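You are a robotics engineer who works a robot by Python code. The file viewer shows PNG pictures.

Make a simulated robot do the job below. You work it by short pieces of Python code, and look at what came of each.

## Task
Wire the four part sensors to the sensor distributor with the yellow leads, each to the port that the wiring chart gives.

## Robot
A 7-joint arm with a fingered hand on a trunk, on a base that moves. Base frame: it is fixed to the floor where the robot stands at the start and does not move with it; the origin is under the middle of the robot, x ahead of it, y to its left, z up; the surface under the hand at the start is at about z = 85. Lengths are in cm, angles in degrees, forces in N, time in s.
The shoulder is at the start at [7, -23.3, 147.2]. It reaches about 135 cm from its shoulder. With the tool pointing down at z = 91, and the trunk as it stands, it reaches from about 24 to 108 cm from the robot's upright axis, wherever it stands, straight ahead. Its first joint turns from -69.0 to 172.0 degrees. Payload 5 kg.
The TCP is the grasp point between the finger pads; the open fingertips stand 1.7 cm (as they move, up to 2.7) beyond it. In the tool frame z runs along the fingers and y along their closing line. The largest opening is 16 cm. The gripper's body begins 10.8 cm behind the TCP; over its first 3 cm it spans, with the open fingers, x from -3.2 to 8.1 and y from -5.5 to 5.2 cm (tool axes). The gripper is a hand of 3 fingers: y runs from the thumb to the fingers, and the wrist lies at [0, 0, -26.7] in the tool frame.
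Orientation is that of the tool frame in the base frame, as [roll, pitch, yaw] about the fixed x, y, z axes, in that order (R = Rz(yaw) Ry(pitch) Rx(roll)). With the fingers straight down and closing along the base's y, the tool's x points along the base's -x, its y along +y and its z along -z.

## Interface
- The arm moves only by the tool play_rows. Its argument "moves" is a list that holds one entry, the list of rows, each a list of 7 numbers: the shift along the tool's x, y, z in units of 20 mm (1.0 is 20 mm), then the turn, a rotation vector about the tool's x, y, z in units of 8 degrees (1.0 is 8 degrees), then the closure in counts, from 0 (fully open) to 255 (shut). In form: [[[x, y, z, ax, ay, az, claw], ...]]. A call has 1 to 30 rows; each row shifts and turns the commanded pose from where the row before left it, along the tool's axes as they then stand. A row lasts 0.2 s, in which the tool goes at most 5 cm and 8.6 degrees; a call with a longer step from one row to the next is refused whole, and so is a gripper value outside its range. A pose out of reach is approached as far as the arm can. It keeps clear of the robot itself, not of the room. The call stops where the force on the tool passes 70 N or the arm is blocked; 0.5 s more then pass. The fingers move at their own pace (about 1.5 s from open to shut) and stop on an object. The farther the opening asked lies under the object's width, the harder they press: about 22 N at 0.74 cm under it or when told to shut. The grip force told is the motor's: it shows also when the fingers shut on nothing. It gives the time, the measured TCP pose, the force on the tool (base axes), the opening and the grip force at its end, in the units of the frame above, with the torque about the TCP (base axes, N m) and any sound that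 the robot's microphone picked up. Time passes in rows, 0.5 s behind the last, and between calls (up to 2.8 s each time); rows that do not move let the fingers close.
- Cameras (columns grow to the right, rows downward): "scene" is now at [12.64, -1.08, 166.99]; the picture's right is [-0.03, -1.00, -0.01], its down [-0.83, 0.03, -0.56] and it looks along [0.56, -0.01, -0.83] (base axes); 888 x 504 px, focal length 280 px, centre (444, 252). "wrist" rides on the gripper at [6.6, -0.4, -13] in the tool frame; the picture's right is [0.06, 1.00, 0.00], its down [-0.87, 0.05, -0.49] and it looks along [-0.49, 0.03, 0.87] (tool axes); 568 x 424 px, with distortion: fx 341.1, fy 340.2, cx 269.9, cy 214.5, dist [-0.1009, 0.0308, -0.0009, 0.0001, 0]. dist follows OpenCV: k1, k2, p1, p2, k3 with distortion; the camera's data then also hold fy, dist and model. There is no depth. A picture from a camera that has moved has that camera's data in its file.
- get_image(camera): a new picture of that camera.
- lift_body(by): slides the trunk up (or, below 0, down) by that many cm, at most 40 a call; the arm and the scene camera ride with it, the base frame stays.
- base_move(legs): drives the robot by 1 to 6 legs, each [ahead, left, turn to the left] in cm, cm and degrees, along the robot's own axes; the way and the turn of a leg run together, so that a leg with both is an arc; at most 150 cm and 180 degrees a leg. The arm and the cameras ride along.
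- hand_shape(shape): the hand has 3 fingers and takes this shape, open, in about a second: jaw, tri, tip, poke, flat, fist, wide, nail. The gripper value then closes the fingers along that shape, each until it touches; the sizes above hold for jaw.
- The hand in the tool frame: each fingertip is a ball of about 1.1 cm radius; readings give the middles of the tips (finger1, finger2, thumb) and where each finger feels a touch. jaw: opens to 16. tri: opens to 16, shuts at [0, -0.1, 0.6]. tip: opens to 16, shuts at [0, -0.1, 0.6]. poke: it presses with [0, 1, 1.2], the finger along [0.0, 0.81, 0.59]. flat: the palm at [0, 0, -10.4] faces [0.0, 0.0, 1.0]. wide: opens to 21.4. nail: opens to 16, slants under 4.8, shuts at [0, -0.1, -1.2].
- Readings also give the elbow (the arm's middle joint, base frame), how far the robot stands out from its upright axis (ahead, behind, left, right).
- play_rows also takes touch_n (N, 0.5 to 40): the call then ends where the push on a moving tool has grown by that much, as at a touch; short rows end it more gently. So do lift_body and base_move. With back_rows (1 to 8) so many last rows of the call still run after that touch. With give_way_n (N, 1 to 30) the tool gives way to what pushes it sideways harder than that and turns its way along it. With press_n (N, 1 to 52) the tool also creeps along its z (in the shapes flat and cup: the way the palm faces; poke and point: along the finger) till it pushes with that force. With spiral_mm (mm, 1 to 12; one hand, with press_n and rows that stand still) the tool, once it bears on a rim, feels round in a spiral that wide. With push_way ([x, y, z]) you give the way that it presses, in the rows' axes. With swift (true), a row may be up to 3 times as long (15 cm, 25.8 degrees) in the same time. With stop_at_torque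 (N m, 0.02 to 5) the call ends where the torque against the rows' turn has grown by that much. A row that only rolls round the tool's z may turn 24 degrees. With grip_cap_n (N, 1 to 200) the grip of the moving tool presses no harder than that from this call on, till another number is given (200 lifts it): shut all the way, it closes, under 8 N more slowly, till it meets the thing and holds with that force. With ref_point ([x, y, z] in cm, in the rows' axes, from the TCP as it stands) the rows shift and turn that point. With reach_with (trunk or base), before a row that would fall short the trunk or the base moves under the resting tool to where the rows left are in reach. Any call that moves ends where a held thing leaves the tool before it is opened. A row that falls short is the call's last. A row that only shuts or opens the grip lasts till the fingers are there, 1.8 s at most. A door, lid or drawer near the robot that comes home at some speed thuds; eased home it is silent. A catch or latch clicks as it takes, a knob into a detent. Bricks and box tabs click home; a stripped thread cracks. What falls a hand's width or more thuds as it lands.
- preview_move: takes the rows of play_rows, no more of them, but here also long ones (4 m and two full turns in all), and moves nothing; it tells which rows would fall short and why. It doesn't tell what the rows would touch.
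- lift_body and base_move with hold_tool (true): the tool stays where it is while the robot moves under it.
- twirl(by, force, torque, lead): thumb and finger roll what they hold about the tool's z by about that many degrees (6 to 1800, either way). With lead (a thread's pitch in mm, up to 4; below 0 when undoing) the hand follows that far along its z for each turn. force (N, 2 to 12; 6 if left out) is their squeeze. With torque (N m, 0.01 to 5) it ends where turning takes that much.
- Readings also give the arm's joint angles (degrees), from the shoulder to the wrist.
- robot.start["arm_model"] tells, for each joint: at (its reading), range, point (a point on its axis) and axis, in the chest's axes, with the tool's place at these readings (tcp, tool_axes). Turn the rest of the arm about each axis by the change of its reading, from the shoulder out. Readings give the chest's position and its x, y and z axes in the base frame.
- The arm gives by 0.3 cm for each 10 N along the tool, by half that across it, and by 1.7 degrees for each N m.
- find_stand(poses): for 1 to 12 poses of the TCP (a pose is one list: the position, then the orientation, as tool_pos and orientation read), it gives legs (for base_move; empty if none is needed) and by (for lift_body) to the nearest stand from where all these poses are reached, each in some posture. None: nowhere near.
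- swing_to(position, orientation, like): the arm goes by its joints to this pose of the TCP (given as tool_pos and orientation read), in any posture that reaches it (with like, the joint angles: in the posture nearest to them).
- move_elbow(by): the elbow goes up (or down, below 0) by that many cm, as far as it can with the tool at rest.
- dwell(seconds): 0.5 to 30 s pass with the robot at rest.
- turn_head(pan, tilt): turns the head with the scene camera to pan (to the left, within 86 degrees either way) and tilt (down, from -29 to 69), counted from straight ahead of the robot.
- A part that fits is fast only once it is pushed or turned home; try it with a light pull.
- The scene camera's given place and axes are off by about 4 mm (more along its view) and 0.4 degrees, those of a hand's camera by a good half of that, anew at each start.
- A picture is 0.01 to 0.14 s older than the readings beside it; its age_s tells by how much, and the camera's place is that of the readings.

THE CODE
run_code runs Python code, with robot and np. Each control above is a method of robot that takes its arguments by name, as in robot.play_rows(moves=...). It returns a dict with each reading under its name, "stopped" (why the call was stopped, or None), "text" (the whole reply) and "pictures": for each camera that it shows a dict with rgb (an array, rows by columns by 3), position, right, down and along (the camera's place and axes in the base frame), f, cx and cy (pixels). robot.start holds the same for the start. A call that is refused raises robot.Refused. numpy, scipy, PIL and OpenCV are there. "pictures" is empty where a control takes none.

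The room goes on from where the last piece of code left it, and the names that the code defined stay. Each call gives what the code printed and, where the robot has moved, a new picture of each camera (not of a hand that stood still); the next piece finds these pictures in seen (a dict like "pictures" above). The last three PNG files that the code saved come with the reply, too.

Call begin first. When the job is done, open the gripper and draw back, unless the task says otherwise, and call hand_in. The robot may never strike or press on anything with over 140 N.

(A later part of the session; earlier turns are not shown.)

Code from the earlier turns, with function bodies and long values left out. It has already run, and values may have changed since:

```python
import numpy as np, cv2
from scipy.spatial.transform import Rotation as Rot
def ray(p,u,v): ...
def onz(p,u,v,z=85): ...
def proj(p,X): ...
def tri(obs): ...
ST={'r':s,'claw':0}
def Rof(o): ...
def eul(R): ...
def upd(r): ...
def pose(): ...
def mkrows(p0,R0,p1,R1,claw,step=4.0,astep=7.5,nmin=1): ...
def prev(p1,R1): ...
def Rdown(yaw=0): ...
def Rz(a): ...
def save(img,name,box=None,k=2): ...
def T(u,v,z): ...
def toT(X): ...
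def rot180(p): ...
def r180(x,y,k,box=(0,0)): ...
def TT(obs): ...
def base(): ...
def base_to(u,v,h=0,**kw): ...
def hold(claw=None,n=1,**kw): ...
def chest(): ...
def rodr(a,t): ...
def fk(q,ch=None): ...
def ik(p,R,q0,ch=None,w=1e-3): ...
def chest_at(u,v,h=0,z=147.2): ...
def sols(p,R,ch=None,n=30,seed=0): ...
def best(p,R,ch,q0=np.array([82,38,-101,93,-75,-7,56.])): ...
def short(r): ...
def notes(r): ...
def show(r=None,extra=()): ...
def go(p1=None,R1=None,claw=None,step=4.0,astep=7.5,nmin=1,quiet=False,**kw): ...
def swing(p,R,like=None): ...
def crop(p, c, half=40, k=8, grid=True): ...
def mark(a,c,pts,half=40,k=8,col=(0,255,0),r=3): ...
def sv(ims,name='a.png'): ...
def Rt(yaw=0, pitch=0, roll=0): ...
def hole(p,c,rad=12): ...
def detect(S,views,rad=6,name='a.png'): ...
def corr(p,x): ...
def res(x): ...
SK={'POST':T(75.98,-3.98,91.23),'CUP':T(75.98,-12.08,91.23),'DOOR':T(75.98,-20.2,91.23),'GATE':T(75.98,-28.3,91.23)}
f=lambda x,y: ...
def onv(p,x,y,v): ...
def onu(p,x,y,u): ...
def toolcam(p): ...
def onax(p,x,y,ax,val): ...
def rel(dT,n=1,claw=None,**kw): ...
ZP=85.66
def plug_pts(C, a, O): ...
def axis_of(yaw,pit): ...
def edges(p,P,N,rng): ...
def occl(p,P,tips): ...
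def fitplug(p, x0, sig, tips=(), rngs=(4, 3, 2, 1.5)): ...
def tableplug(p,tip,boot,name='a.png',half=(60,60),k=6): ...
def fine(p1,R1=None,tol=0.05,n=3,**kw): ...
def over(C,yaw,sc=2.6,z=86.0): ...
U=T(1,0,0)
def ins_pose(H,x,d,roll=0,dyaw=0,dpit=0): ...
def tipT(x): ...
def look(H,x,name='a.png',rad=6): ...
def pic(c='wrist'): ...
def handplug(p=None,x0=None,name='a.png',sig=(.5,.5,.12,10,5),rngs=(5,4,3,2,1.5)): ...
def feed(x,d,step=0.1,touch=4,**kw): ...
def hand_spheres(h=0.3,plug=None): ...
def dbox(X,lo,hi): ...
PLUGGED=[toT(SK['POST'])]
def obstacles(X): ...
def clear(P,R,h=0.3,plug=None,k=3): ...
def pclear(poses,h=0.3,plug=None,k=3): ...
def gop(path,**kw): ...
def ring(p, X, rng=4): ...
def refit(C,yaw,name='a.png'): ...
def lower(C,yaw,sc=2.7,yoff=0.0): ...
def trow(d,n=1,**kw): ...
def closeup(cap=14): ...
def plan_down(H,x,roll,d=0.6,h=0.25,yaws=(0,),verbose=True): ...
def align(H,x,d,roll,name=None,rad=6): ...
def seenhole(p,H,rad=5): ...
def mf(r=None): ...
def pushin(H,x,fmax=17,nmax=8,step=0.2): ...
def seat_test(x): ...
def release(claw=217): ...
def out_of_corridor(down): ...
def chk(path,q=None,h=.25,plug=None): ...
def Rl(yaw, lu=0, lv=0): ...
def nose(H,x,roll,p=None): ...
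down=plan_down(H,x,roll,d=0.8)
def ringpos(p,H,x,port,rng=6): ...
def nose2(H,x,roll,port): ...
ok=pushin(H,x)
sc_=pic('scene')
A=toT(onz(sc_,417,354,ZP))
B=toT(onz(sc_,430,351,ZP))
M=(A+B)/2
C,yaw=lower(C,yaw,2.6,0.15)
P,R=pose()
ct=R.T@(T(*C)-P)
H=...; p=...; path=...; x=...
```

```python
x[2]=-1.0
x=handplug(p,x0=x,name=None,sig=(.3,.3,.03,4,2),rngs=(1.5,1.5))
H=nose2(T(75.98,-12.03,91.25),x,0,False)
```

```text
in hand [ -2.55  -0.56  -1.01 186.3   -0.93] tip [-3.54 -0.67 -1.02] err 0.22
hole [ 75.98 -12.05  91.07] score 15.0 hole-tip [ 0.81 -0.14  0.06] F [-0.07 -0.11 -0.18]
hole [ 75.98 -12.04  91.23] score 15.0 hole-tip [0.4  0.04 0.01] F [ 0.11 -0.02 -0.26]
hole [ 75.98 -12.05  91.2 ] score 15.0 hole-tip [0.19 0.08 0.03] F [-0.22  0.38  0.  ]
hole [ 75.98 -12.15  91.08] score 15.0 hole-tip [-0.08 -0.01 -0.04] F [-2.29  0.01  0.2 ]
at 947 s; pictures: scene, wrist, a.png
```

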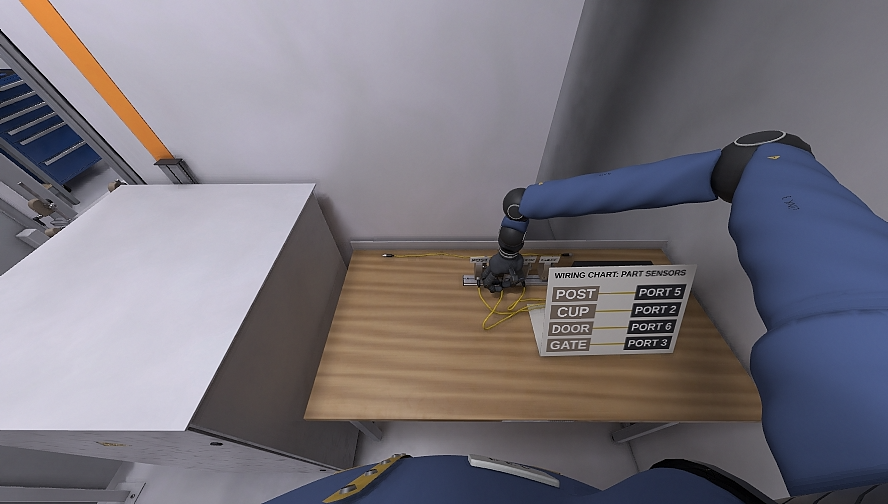

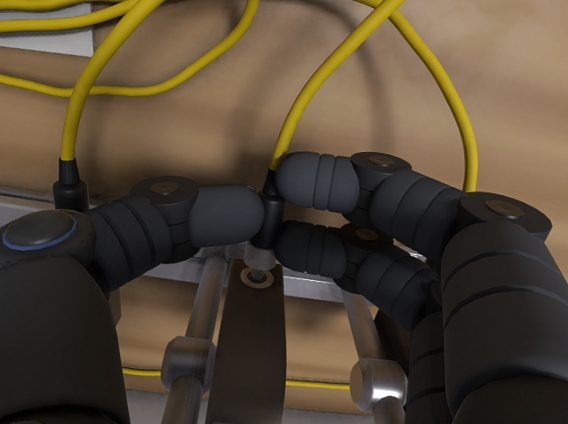

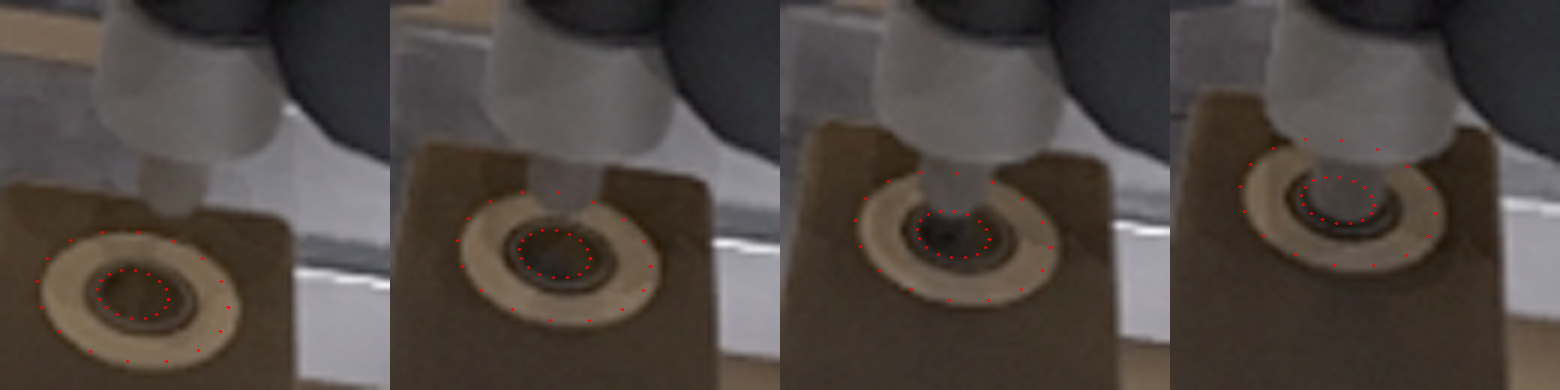

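```python
ok=pushin(H,x)
if ok:
    seat_test(x);release(220);PLUGGED.append(toT(SK['CUP']));hold(n=2);p=pic();save(rot180(p),'b.png',k=2)
```

```text
tip [ 76.13 -12.19  91.15] F [-3.35 -0.03  0.46] gf 13.7 0.3 [[1.34, 0.27, -0.6], [-1.62, 0.44, -1.04], [-0.18, -0.61, -0.9]] []
tip [ 76.41 -12.14  91.2 ] F [-7.67  0.23  0.73] gf 14.1 0.32 [[1.31, 0.31, -0.43], [-1.56, 0.42, -0.99], [-0.18, -0.68, -0.88]] []
tip [ 76.45 -12.14  91.2 ] F [-10.32   0.23   1.08] gf 14.0 0.32 [[1.55, 0.32, -0.4], [-1.6, 0.43, -1.03], [-0.18, -0.72, -0.9]] []
tip [ 76.46 -12.12  91.12] F [-15.9    0.11   0.97] gf 13.9 0.3 [[1.46, 0.31, -0.43], [-1.63, 0.44, -1.03], [-0.24, -0.63, -0.82]] []
tip [ 76.78 -12.04  91.24] F [-15.69  -0.37   2.08] gf 13.8 0.3 [[1.67, 0.23, -0.3], [-1.51, 0.36, -1.03], [-0.21, -0.77, -0.83]] []
tip [ 76.78 -12.13  91.33] F [-14.83   1.08   1.39] gf 14.1 0.3 [[1.57, 0.24, -0.35], [-1.5, 0.44, -0.97], [-0.15, -0.71, -0.72]] []
tip [ 76.98 -12.13  91.23] F [-18.52  -0.     1.76] gf 14.4 0.3 [[1.32, 0.29, -0.31], [-1.51, 0.35, -0.96], [-0.23, -0.68, -0.61]] []
at 958 s; pictures: scene, wrist, a.png
```

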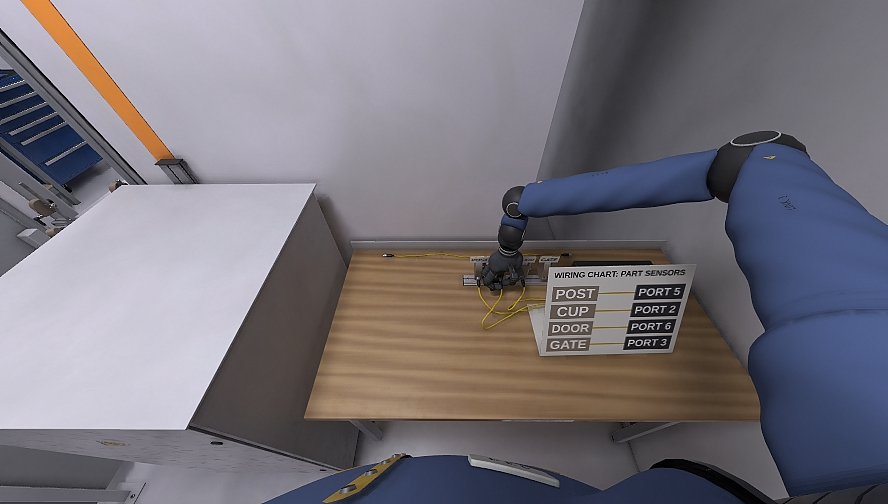

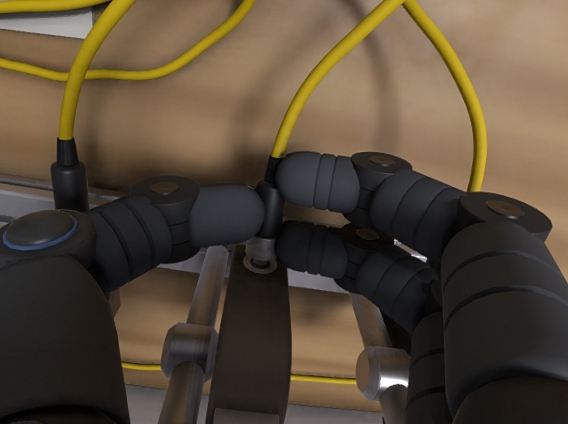

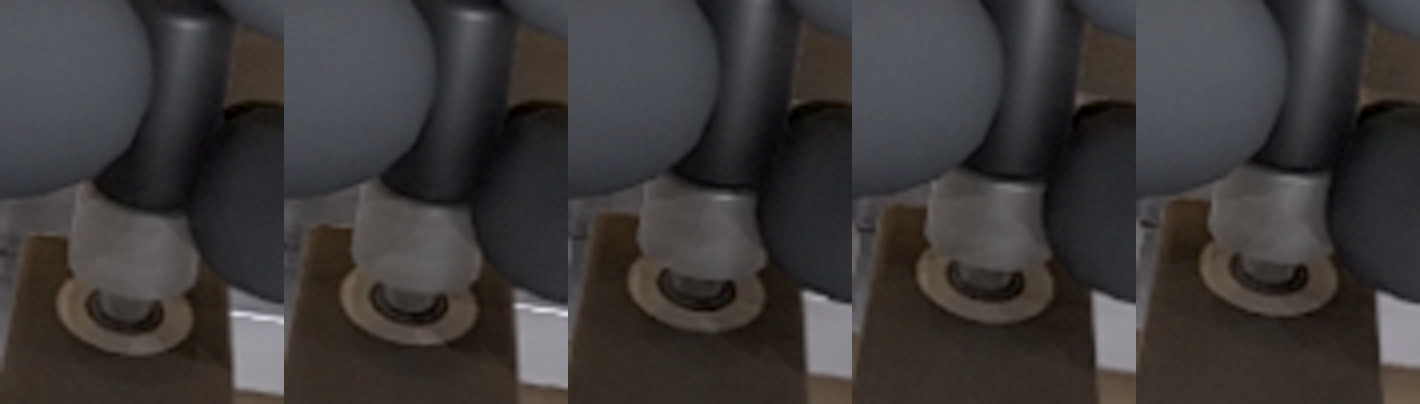

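```python
p0=pic();xa=handplug(p0,x0=np.array([-2.0,-0.45,-1.0,185,-5]),name='a.png',sig=(.4,.3,.1,4,4),rngs=(3,2,1.5,1.5))
P,R=p0['pose'];aw=toT(R@axis_of(*xa[3:]));print('world axis',np.degrees(aw[1:]),'tip',toT(P+R@(xa[:3]+axis_of(*xa[3:]))))
r=rel([-0.45,0,0],3);r=hold(n=3);print(mf(),r.get('touch'),r['fingertips'])
p1=pic();xa=handplug(p1,x0=xa,name='b.png',sig=(.4,.3,.1,4,4),rngs=(3,2,1.5,1.5))
P,R=p1['pose'];aw=toT(R@axis_of(*xa[3:]));print('world axis',np.degrees(aw[1:]),'tip',toT(P+R@(xa[:3]+axis_of(*xa[3:]))))
```

```text
in hand [ -1.94  -0.47  -1.06 185.19  -0.65] tip [-2.93 -0.56 -1.07] err 0.31
world axis [ 1.17 -0.56] tip [ 76.16 -11.95  91.18]
[-7.86  1.93  0.41] [[1.38, 0.29, -0.3], [-1.48, 0.35, -0.88], [-0.31, -0.68, -0.65]] [[1.51, 0.99, -1.18], [-1.49, 1.14, -1.17], [-0.04, -1.48, -1.31]]
in hand [ -1.89  -0.45  -1.07 184.67   1.59] tip [-2.89 -0.53 -1.04] err 0.4
world axis [ 1.78 -2.77] tip [ 76.15 -12.04  91.29]
at 959 s; pictures: scene, wrist, a.png, b.png
```

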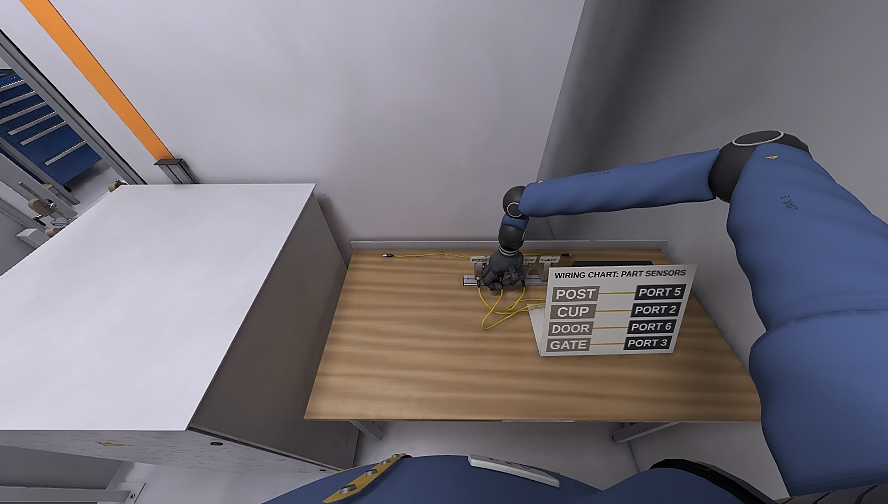

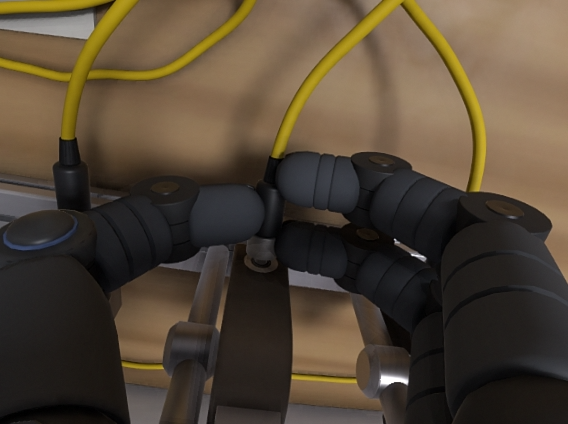

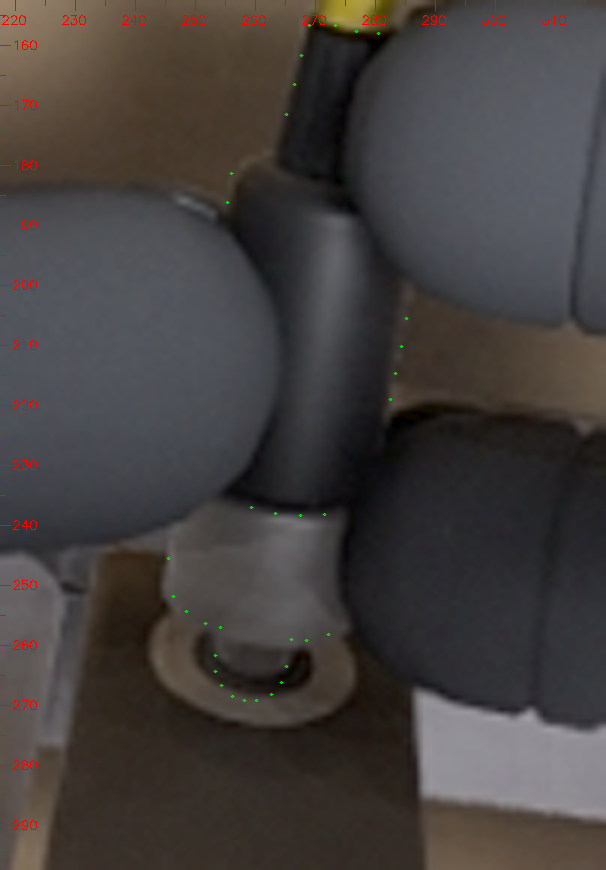

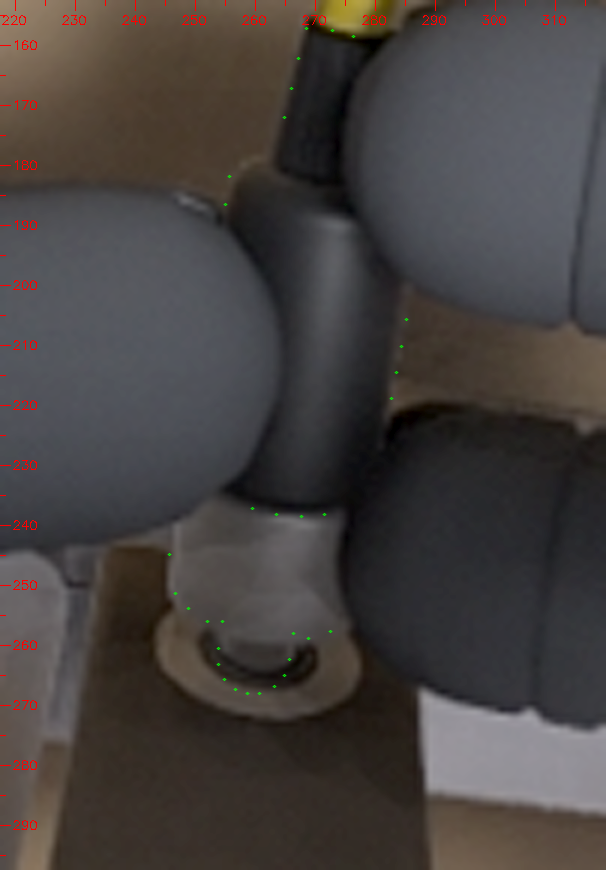

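```python
xa=np.array([-1.95,-0.46,-1.0,185,-5.0])
r=rel([-0.12,0,0],2);r=hold(n=3);print(mf())
tipc=(xa[:3]+0.8*axis_of(*xa[3:])).tolist()
r=upd(robot.play_rows(moves=[[[0,0,0,0,1.25/8,-0.25/8,255]]*4],ref_point=tipc));r=hold(n=3);show();print(mf())
ims=[]
for i in range(4):
    m=mf();lat=np.clip(np.where(abs(m[1:])>0.8,m[1:]*0.03,0),-.1,.1)
    r=rel([0.15,*lat],3);nt=[l for l in notes(r) if not l.startswith('touch')];r=hold(n=3)
    print(tipT(xa),mf(),r.get('touch'),nt);ims.append(crop(pic(),(262,245),(35,50),4,False))
    if -mf()[0]>12: break
sv(ims)
```

```text
[-4.57  1.67 -0.17]
t 962.4 T [ 73.15 -11.88  90.77] ori [-180.    -5.7 -172.5] F [-3.   0.2 -1. ] M [ 0.01 -0.02  0.  ] open 0.24 gf 14.0 q [87, 32, -118, 95, -64, -1, 55] elb [ 57. -43. 148.] mean force: [-3.39, -0.45, -1.19] touch: [[1.54, 0.25, -0.32], [-1.5, 0.41, -0.84], [-0.35, -0.7, -0.64]]
[-3.38  0.52 -1.19]
[ 76.32 -12.11  91.43] [-6.44 -0.    0.73] [[1.51, 0.31, -0.24], [-1.56, 0.39, -0.91], [-0.3, -0.72, -0.64]] []
[ 76.34 -12.1   91.4 ] [-9.66 -0.43  1.06] [[1.61, 0.36, -0.27], [-1.5, 0.42, -0.96], [-0.3, -0.65, -0.75]] []
[ 76.58 -12.11  91.36] [-10.76   0.67   0.9 ] [[1.43, 0.4, -0.3], [-1.56, 0.43, -0.85], [-0.25, -0.69, -0.57]] []
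[ 76.61 -12.17  91.39] [-13.53   1.12   1.2 ] [[1.4, 0.39, -0.31], [-1.49, 0.49, -0.9], [-0.27, -0.72, -0.58]] ['heard: snap']
at 968 s; pictures: scene, wrist, a.png
```

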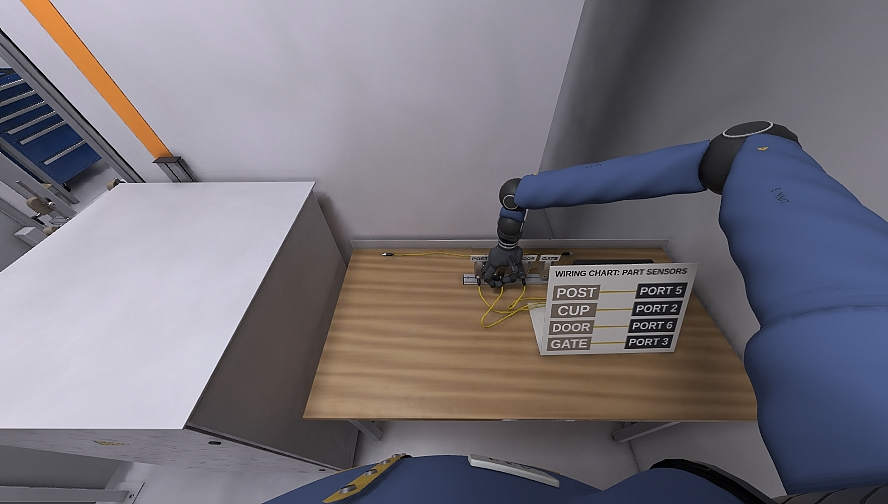

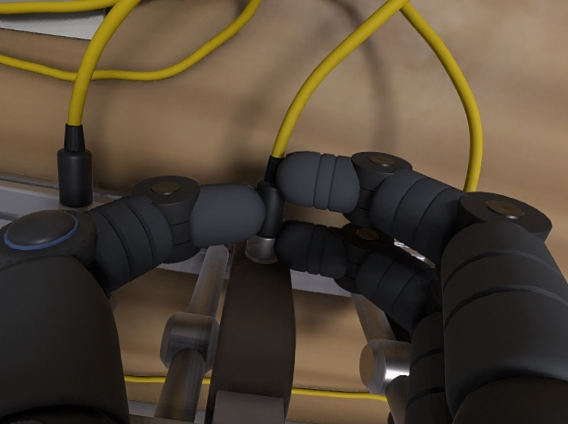

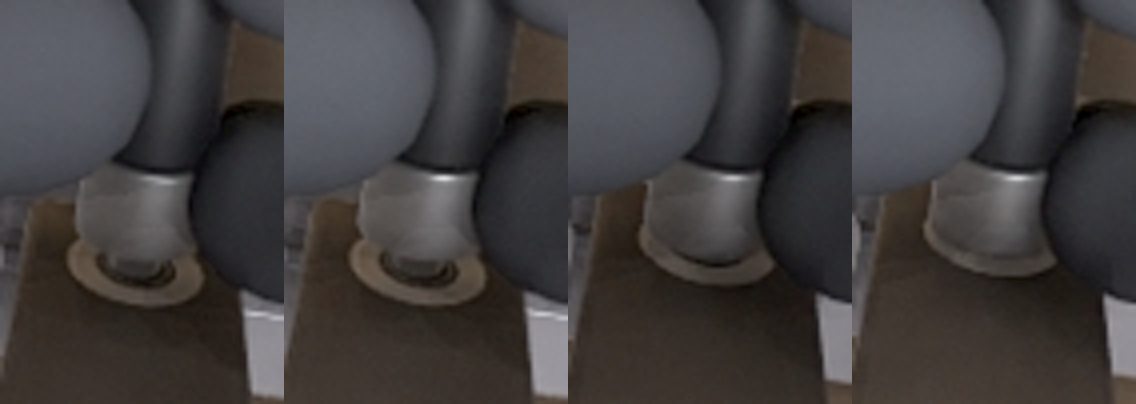

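```python
seat_test(xa);p=pic();a1=crop(p,(262,245),(40,50),6,False)
release(220);PLUGGED.append(toT(SK['CUP']));hold(n=2)
r=go(T(68,-12,97),Rt(0,12),step=1,astep=4,touch_n=4);hold(205);hold(n=2);p=pic()
def seatcheck(p,Hh,half=(22,36),k=6):
    # overlay the outline of a plug that is fully home
    c=proj(p,Hh-1.8*U)[0];a=crop(p,c,half,k,False)
    pts,_,K=plug_pts(Hh,U,p['position']);return mark(a,c,proj(p,pts[(K>0)&(K<7)]),half,k,r=1)
sv([cv2.resize(a1,(350,438))]+[seatcheck(p,SK[n]) for n in('POST','CUP','DOOR')])
```

```text
seat [ 76.64 -12.18  91.41] [-14.1   1.6   1.3] []
pull [ 76.63 -12.18  91.41] [-9.19  0.76  0.71] []
pull [ 76.53 -12.07  91.41] [-2.93  2.5  -0.72] []
pull [ 76.53 -12.05  91.38] [-2.63  1.34  0.5 ] []
pull [ 76.51 -12.07  91.4 ] [ 0.69  2.81 -1.26] []
pull [ 76.5  -12.06  91.39] [2.37 1.28 0.17] []
pull [ 76.57 -12.03  91.42] [ 5.63  0.65 -1.71] []
rest [ 76.59 -12.04  91.41] [-2.8   0.61 -1.3 ]
t 983.4 T [ 73.47 -11.92  90.77] ori [-179.8   -5.9 -173. ] F [-3.2  0.3  2.7] M [-0.2  -0.21 -0.23] open 2.29 gf 0.1 q [87, 32, -118, 94, -64, -1, 55] elb [ 57. -43. 148.] mean force: [-3.68, 0.26, 2.34] touch: [-, -, [-1.13, -6.97, -4.72]]
t 985.8 T [ 73.38 -11.93  93.21] ori [-179.9   -6.1 -172.6] F [0.  0.5 0.3] M [0.   0.01 0.03] open 2.2 gf 0.1 q [88, 33, -117, 96, -66, 0, 55] elb [ 57. -43. 149.]
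t 990.1 T [ 67.94 -12.13  96.97] ori [-179.8   12.1 -180. ] F [ 0.1  0.1 -0.2] M [0.02 0.02 0.03] open 2.2 gf 0.0 q [89, 41, -117, 117, -62, -25, 72] elb [ 53. -49. 151.]
at 991 s; pictures: scene, wrist, a.png
```

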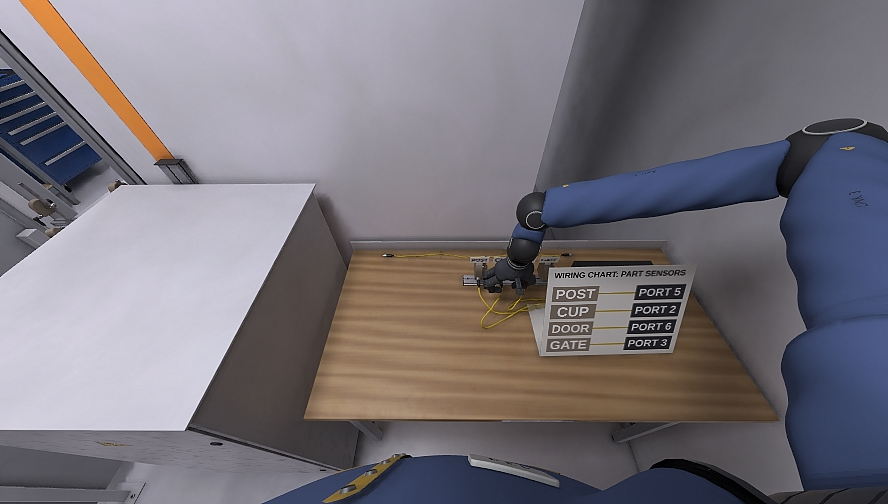

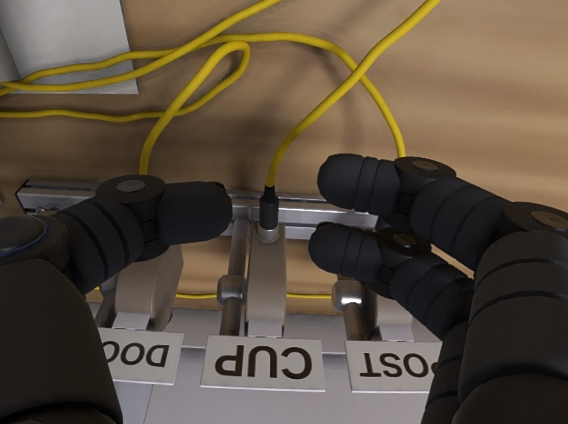

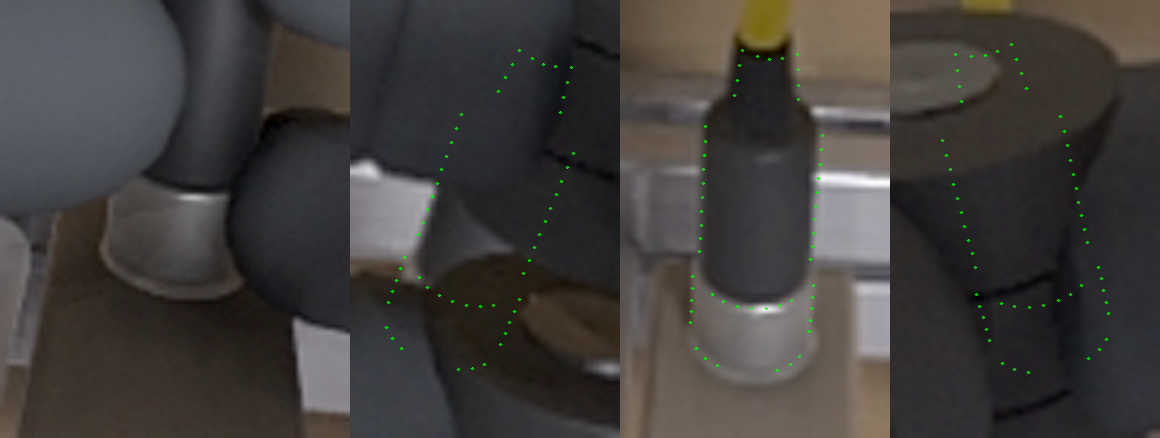

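```python
r=gop([(T(66,-8,108),Rt(0,12)),(T(66,12,110),Rt(0,15))],step=3)
r=base_to(1,18,0);upd(robot.turn_head(pan=5,tilt=45))
r=upd(robot.hand_shape(shape='poke'));ST['claw']=0;show(r,['fingertips'])
r=hold(n=2);show(r,['fingertips'])
p=pic('scene');P,R=pose();c=proj(p,P+R@[0,0,-6])[0];sv([crop(p,c,(60,60),6)])
```

```text
base (array([ 1.21, 18.54]), -0.10000000000000142) None
t 999.8 T [ 66.06  22.36 109.87] ori [179.9  14.9 180. ] F [ 0.2 -1.1  0.7] M [ 0.01 -0.02  0.01] open 0.02 gf 0.1 q [98, 15, -112, 118, -72, -17, 101] elb [ 63. -16. 161.]
fingertips [[1.52, 2.41, -2.16], [-1.44, 2.41, -2.08], [-0.05, 3.09, -1.66]]
t 1000.5 T [ 66.06  22.36 109.86] ori [-180.    14.9 -180. ] F [-0.  -0.4  0.7] M [ 0.01 -0.02  0.01] open 0.02 gf 0.0 q [98, 15, -112, 118, -72, -17, 101] elb [ 63. -16. 161.] mean force: [-0.07, -0.16, -0.16]
fingertips [[1.49, 2.37, -2.32], [-1.43, 2.37, -2.29], [-0.04, 3.07, -1.92]]
at 1001 s; pictures: scene, wrist, a.png
```

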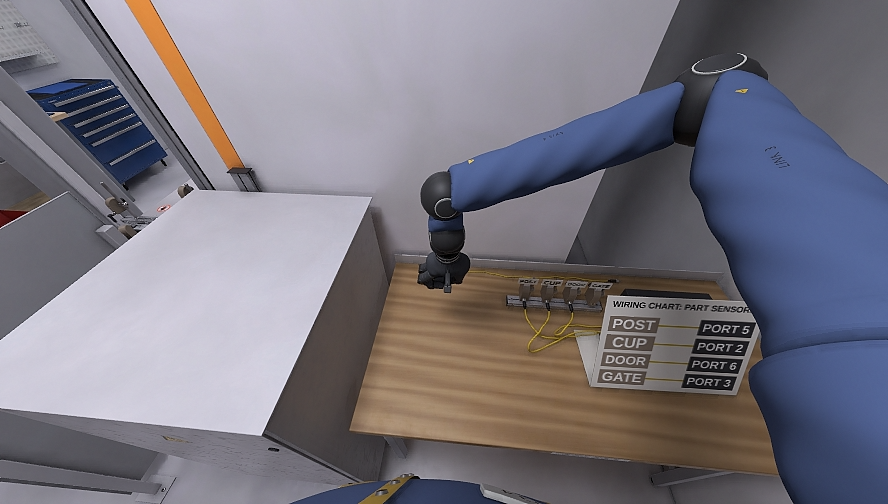

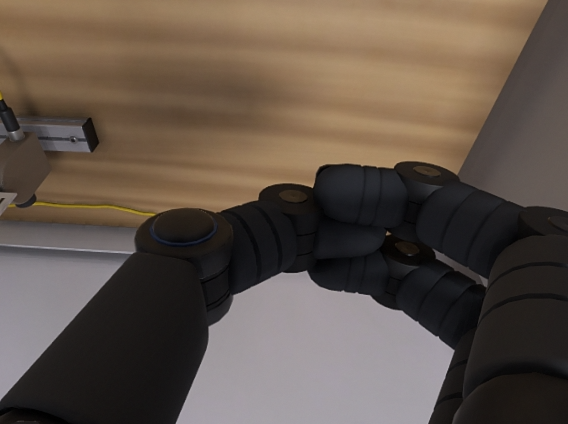

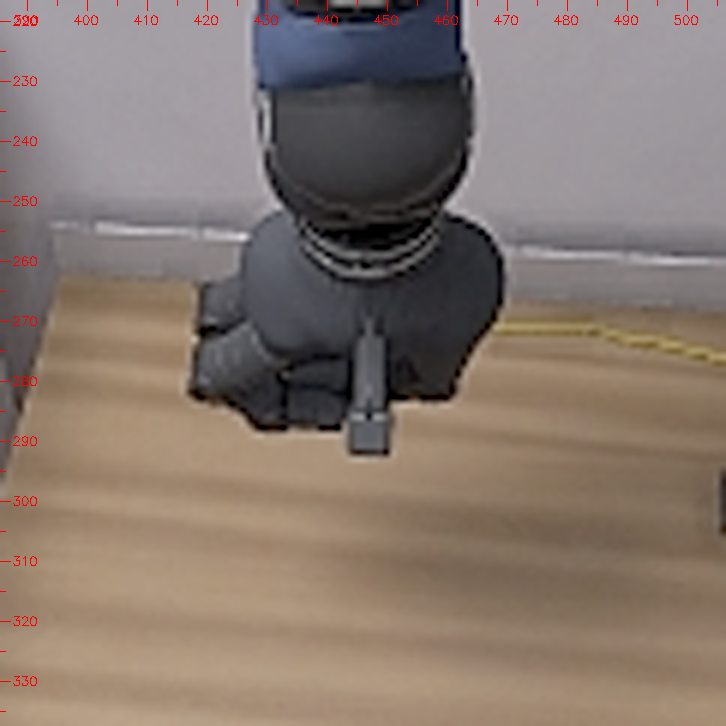

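```python
r=upd(robot.hand_shape(shape='jaw'));r=hold(0,n=4);show(r,['fingertips'])
r=upd(robot.hand_shape(shape='poke'));r=hold(0,n=5);show(r,['fingertips'])
r=go(T(60,22,120),Rt(0,45));hold(n=2);show(ST['r'],['fingertips'])
p=pic('scene');P,R=pose();c=proj(p,P+R@[0,0,-6])[0];sv([crop(p,c,(60,60),6)])
```

```text
t 1002.4 T [ 66.06  22.36 109.86] ori [-180.    14.9 -180. ] F [0.  0.  0.2] M [0.   0.   0.01] open 15.99 gf 0.0 q [98, 15, -112, 118, -72, -17, 101] elb [ 63. -16. 161.] mean force: [-0.08, 0.13, 0.03]
fingertips [[1.5, 8.97, 0.55], [-1.51, 9.13, 0.58], [0.05, -9.2, 0.48]]
t 1005.2 T [ 66.06  22.36 109.86] ori [-180.    14.9 -180. ] F [ 1.  -0.5  0.4] M [-0.02  0.01  0.04] open 0.01 gf 0.1 q [98, 15, -112, 118, -72, -17, 101] elb [ 63. -16. 161.] mean force: [-0.25, -0.06, 0.26]
fingertips [[1.53, 2.38, -2.33], [-1.54, 2.52, -2.17], [-0.01, 3.03, -1.97]]
t 1007.3 T [ 59.76  22.15 120.01] ori [-179.9   44.8 -179.7] F [-0.6  0.1  0. ] M [ 0.02 -0.01 -0.04] open 0.01 gf 0.0 q [117, -9, -125, 138, -82, -36, 150] elb [ 58.   7. 177.]
t 1008.4 T [ 60.01  22.06 119.99] ori [-180.    44.9 -179.9] F [-0.5 -0.5  0.1] M [ 0.04 -0.02  0.  ] open 0.01 gf 0.0 q [117, -9, -125, 138, -82, -36, 150] elb [ 58.   6. 177.] mean force: [0.07, 0.05, -0.18]
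fingertips [[1.53, 2.38, -2.33], [-1.54, 2.52, -2.17], [-0.01, 3.03, -1.97]]
at 1008 s; pictures: scene, wrist, a.png
```

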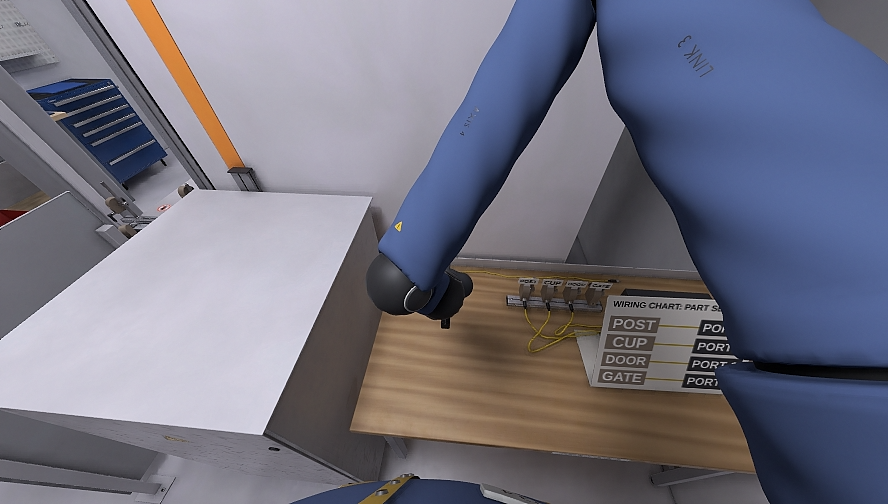

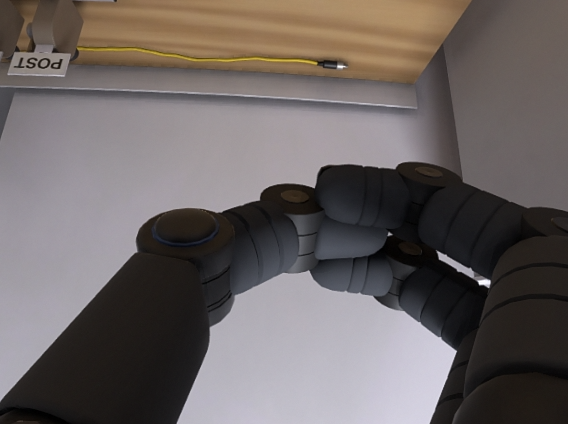

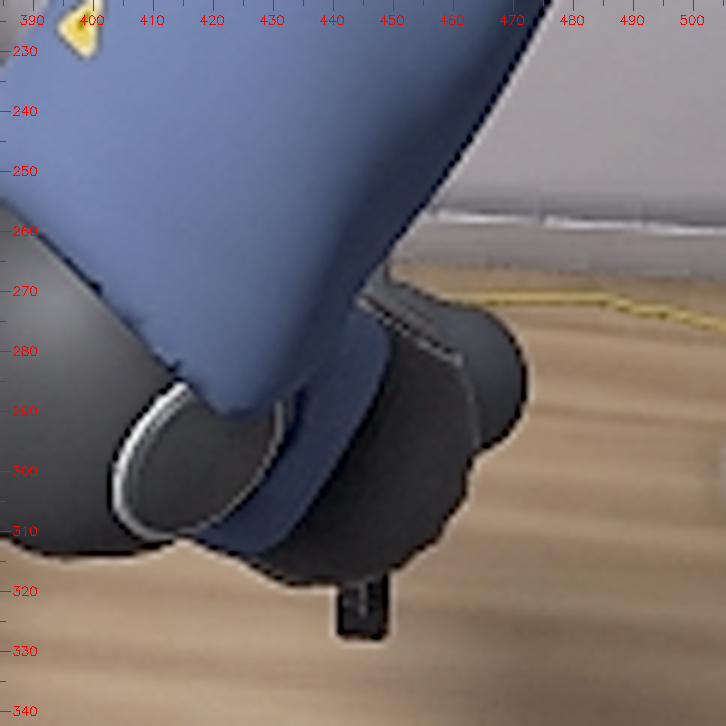

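```python
r=upd(robot.hand_shape(shape='jaw'));r=hold(0,n=3);r=upd(robot.hand_shape(shape='tip'));r=hold(108);r=hold(n=2);show(r,['fingertips'])
TH_=np.array([0,ST['r']['fingertips'][2][1],0.53])
Rh=Rl(0,-32,0)@Rot.from_euler('x',-15,degrees=True).as_matrix()
def thumb_at(u,v,z): return T(u,v,z)-Rh@TH_
path=[(T(72,28,108),Rt(0,30)),(thumb_at(90,31,93),Rh)]
chk(path,h=4.5);r=gop(path,step=2,astep=5);hold(n=3);show();p=pic();save(p,'a.png',k=2)
print(proj(p,[T(91.86,34.9,ZP),T(91.86,29.6,ZP)]))
```

```text
t 1013.3 T [ 60.03  22.09 120.12] ori [-180.    44.9 -179.9] F [ 0.4 -0.4  0.2] M [ 0.   -0.03  0.02] open 9.3 gf 0.1 q [117, -9, -125, 138, -82, -36, 150] elb [ 58.   6. 177.] mean force: [0.24, -0.21, -0.07]
fingertips [[1.49, 5.68, 0.79], [-1.49, 5.65, 0.69], [0.06, -5.82, 0.45]]
   [ 72.  28. 108.] 22 [ 104.    3. -125.  113.  -62.  -28.  108.] [ 63.  -4. 166.]
   [89. 36. 95.] 37 [ 62.  14. -85.  83. -46. -44.  39.] [ 57. -15. 129.]
[(2.25, 'cab', 'f2'), (5.79, 'lip', 'th'), (6.32, 'back', 'th')]
t 1019.3 T [89.02 36.02 94.71] ori [ 165.1   31.9 -179.8] F [-0.4  0.   0.4] M [-0.06  0.05 -0.04] open 9.31 gf 0.1 q [89, 5, -126, 86, -32, -27, 72] elb [ 64.  -7. 150.] mean force: [-0.04, -0.06, 0.23]
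[[216.53  98.69]
 [126.67  99.4 ]]
at 1019 s; pictures: scene, wrist, a.png
```

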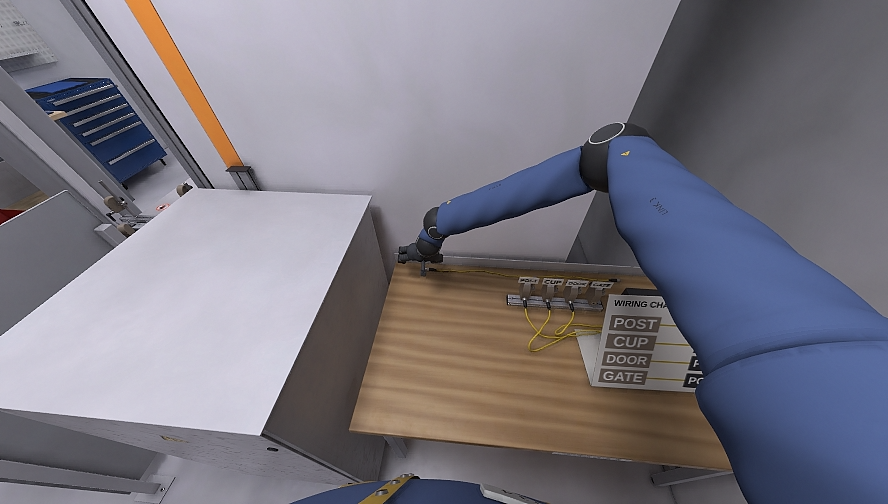

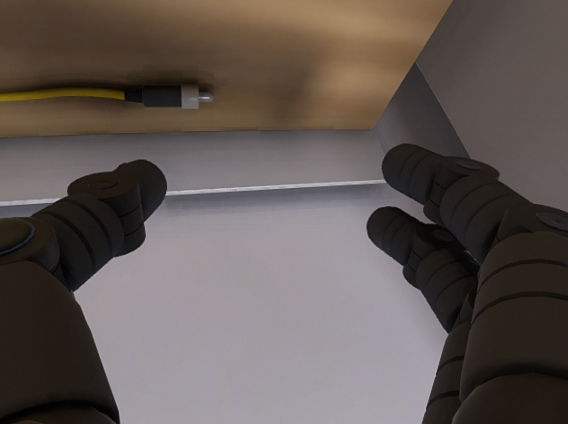

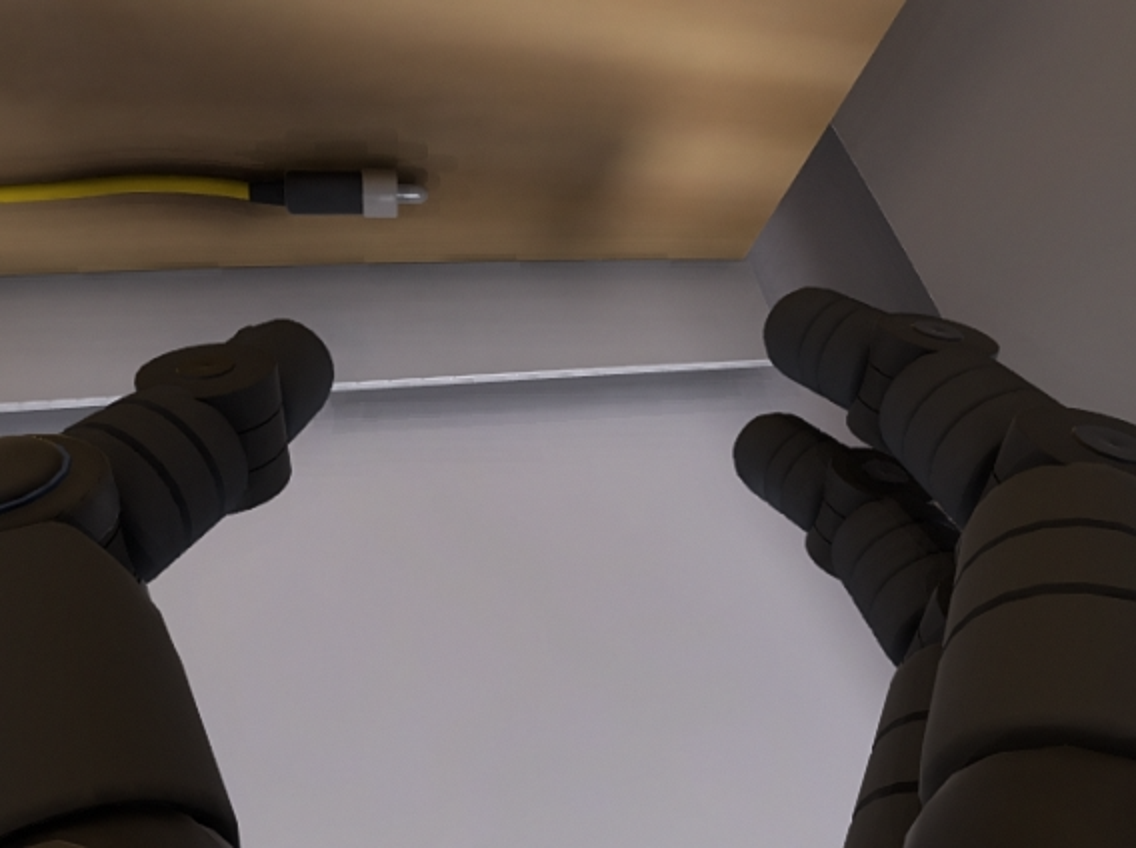

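```python
C,yaw=tableplug(p,(214,97),(124,96),None)
lip=[toT(onz(p,a_,b_,85)) for a_,b_ in((60,136),(200,131),(370,130))];print(lip)
ul=np.mean([l[0] for l in lip]);ub=(ul+C[0]+0.65)/2+0.05;vb=C[1]-2.6;print(ub,vb)
r=go(thumb_at(ub-0.3,vb,90),Rh,step=0.7,touch_n=3)
if not r['stopped']: r=fine(thumb_at(ub,vb,88.0),Rh,step=0.3,touch_n=3,n=2);show()
if not r['stopped']: r=go(thumb_at(ub,vb,86.0),Rh,step=0.1,touch_n=2)
r=hold(n=3);show();P,R=pose();print('thumb',toT(P+R@TH_))
```

```text
plug collar [91.71 33.73 85.64] yaw 88.4 err 0.24 len 5.25
[array([95.57, 24.73, 85.  ]), array([95.52, 34.01, 85.  ]), array([95.64, 47.71, 85.  ])]
94.01764644380991 31.130831522072256
t 1021.7 T [92.66 36.72 91.85] ori [ 165.1   31.9 -179.8] F [0.5 0.2 0.7] M [-0.02 -0.04 -0.01] open 9.31 gf 0.1 q [84, 4, -124, 78, -31, -24, 66] elb [ 64.  -6. 147.]
t 1025.8 T [93.03 36.58 89.54] ori [ 165.    32.2 -180. ] F [-0.3  0.6 -0.7] M [0.01 0.02 0.  ] open 9.31 gf 0.2 q [83, 4, -124, 75, -29, -24, 64] elb [ 64.  -6. 145.] mean force: [0.01, -0.21, -0.1]
t 1029.7 T [93.08 36.59 88.16] ori [ 165.1   32.2 -180. ] F [-0.1  0.5  0.1] M [-0.01 -0.03 -0.02] open 9.18 gf 0.0 q [81, 4, -124, 74, -29, -24, 63] elb [ 64.  -6. 144.] stopped in row 17: the force on the tool changed by as much as was asked; the commanded pose now lies on the row's line, as far along as the tool got
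t 1030.9 T [92.94 36.57 88.32] ori [ 165.    32.2 -180. ] F [-0.9  0.7  0.2] M [ 0.01 -0.    0.03] open 9.16 gf 0.0 q [82, 4, -124, 74, -29, -24, 63] elb [ 63.  -6. 144.] mean force: [0.25, 0.07, 0.09]
thumb [94.02 31.09 86.61]
at 1031 s; pictures: scene, wrist
```

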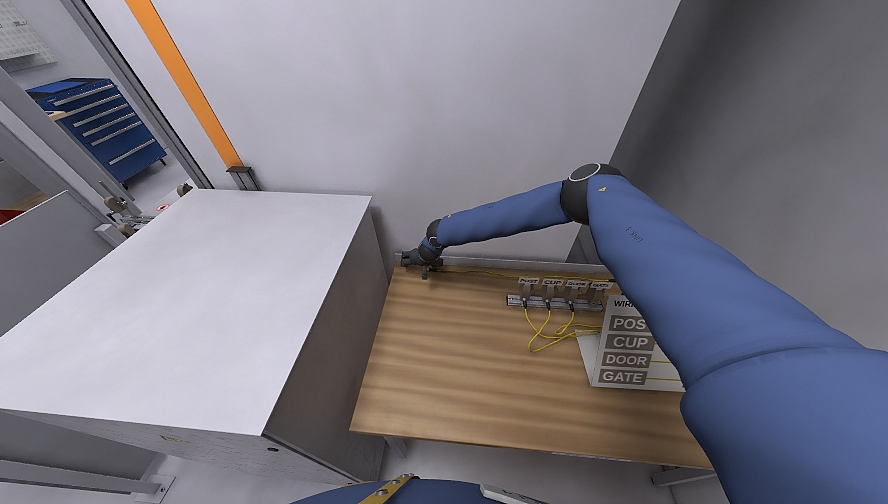

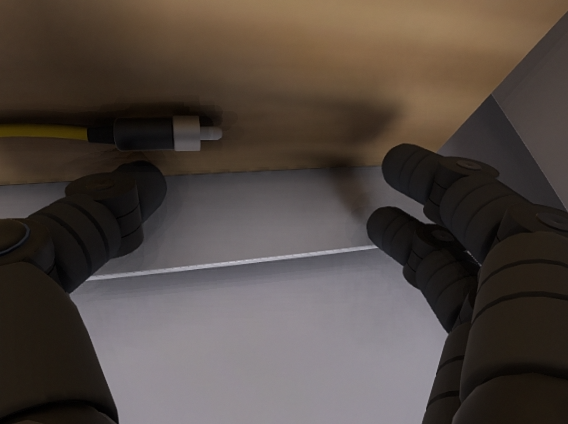

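```python
r=rel([-2,0,-0.08],10,touch_n=4);show();hold(n=2);p=pic();a1=p['rgb']
if not r['stopped']: r=rel([-8,0,0],25,touch_n=4);show();hold(n=2)
p=pic();sv([a1,p['rgb']])
```

```text
t 1033.3 T [91.1  36.63 88.27] ori [ 165.    32.2 -180. ] F [-0.9 -1.1  0.8] M [-0.01 -0.01  0.02] open 9.29 gf 0.1 q [81, 5, -124, 77, -29, -27, 64] elb [ 64.  -7. 144.] touch: [-, -, [1.09, -5.84, 0.43]]
t 1039.2 T [83.05 36.58 88.23] ori [ 165.3   32.3 -179.8] F [ 1.8 -0.9  2.6] M [-0.19 -0.07  0.06] open 9.31 gf 0.1 q [81, 6, -124, 87, -31, -35, 68] elb [ 63.  -8. 143.] touch: [-, -, [0.7, -6.46, 1.58]]
at 1040 s; pictures: scene, wrist, a.png
```

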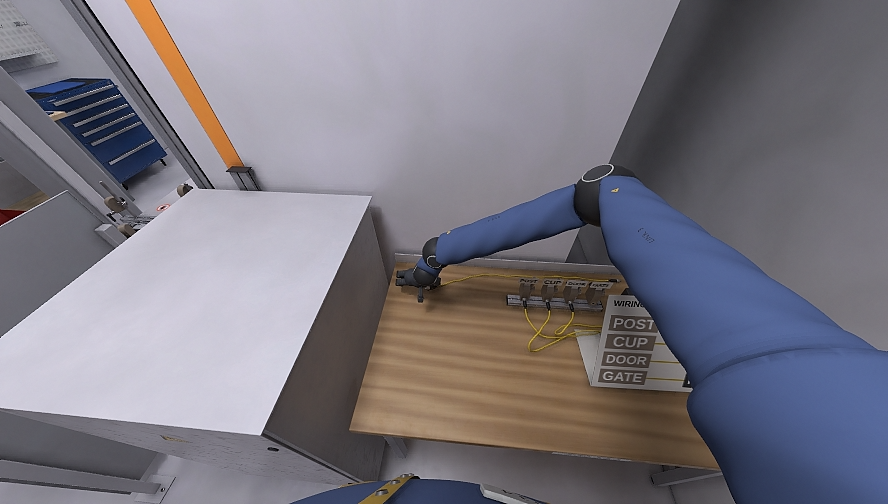

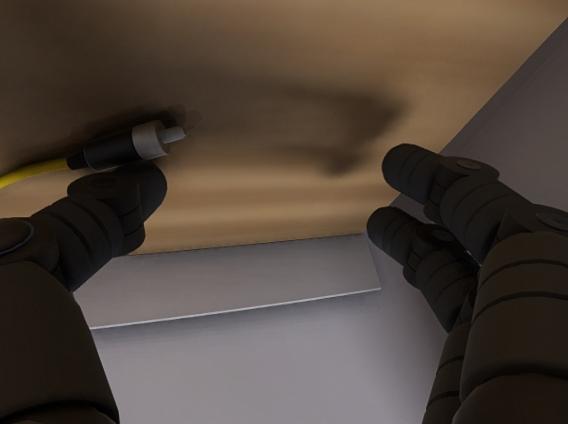

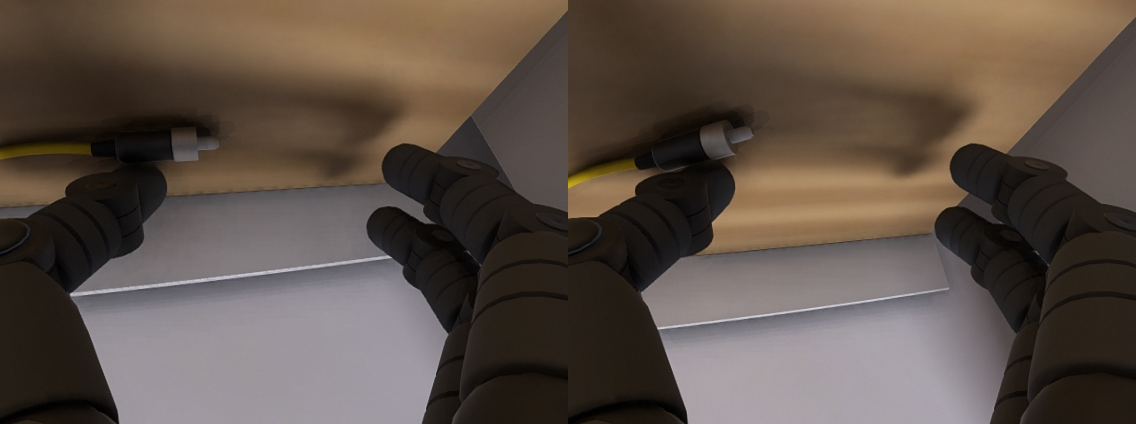

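```python
r=rel([0.8,0,0.5],3);r=rel([0,0,8],8);r=go(T(80,30,100),Rt(50,10),step=2)
r=upd(robot.hand_shape(shape='nail'));ST['claw']=0;r=hold(214)
r=go(T(82,30,93),Rt(105),step=2);hold(n=3);p=pic();save(p,'a.png',k=2)
```

```text
t 1044.6 T [ 80.18  30.04 100.07] ori [ 179.6    9.9 -130. ] F [0.8 0.5 0.6] M [-0.   -0.04 -0.02] open 9.32 gf 0.0 q [97, 7, -124, 90, -48, 2, 33] elb [ 64.  -8. 159.]
t 1050.4 T [81.91 30.   92.86] ori [179.8  -0.1 -74.7] F [-0.4  0.8  0.1] M [-0.04  0.04  0.03] open 2.59 gf 0.1 q [91, -1, -128, 74, -53, 11, -27] elb [ 64.  -1. 154.]
at 1052 s; pictures: scene, wrist, a.png
```

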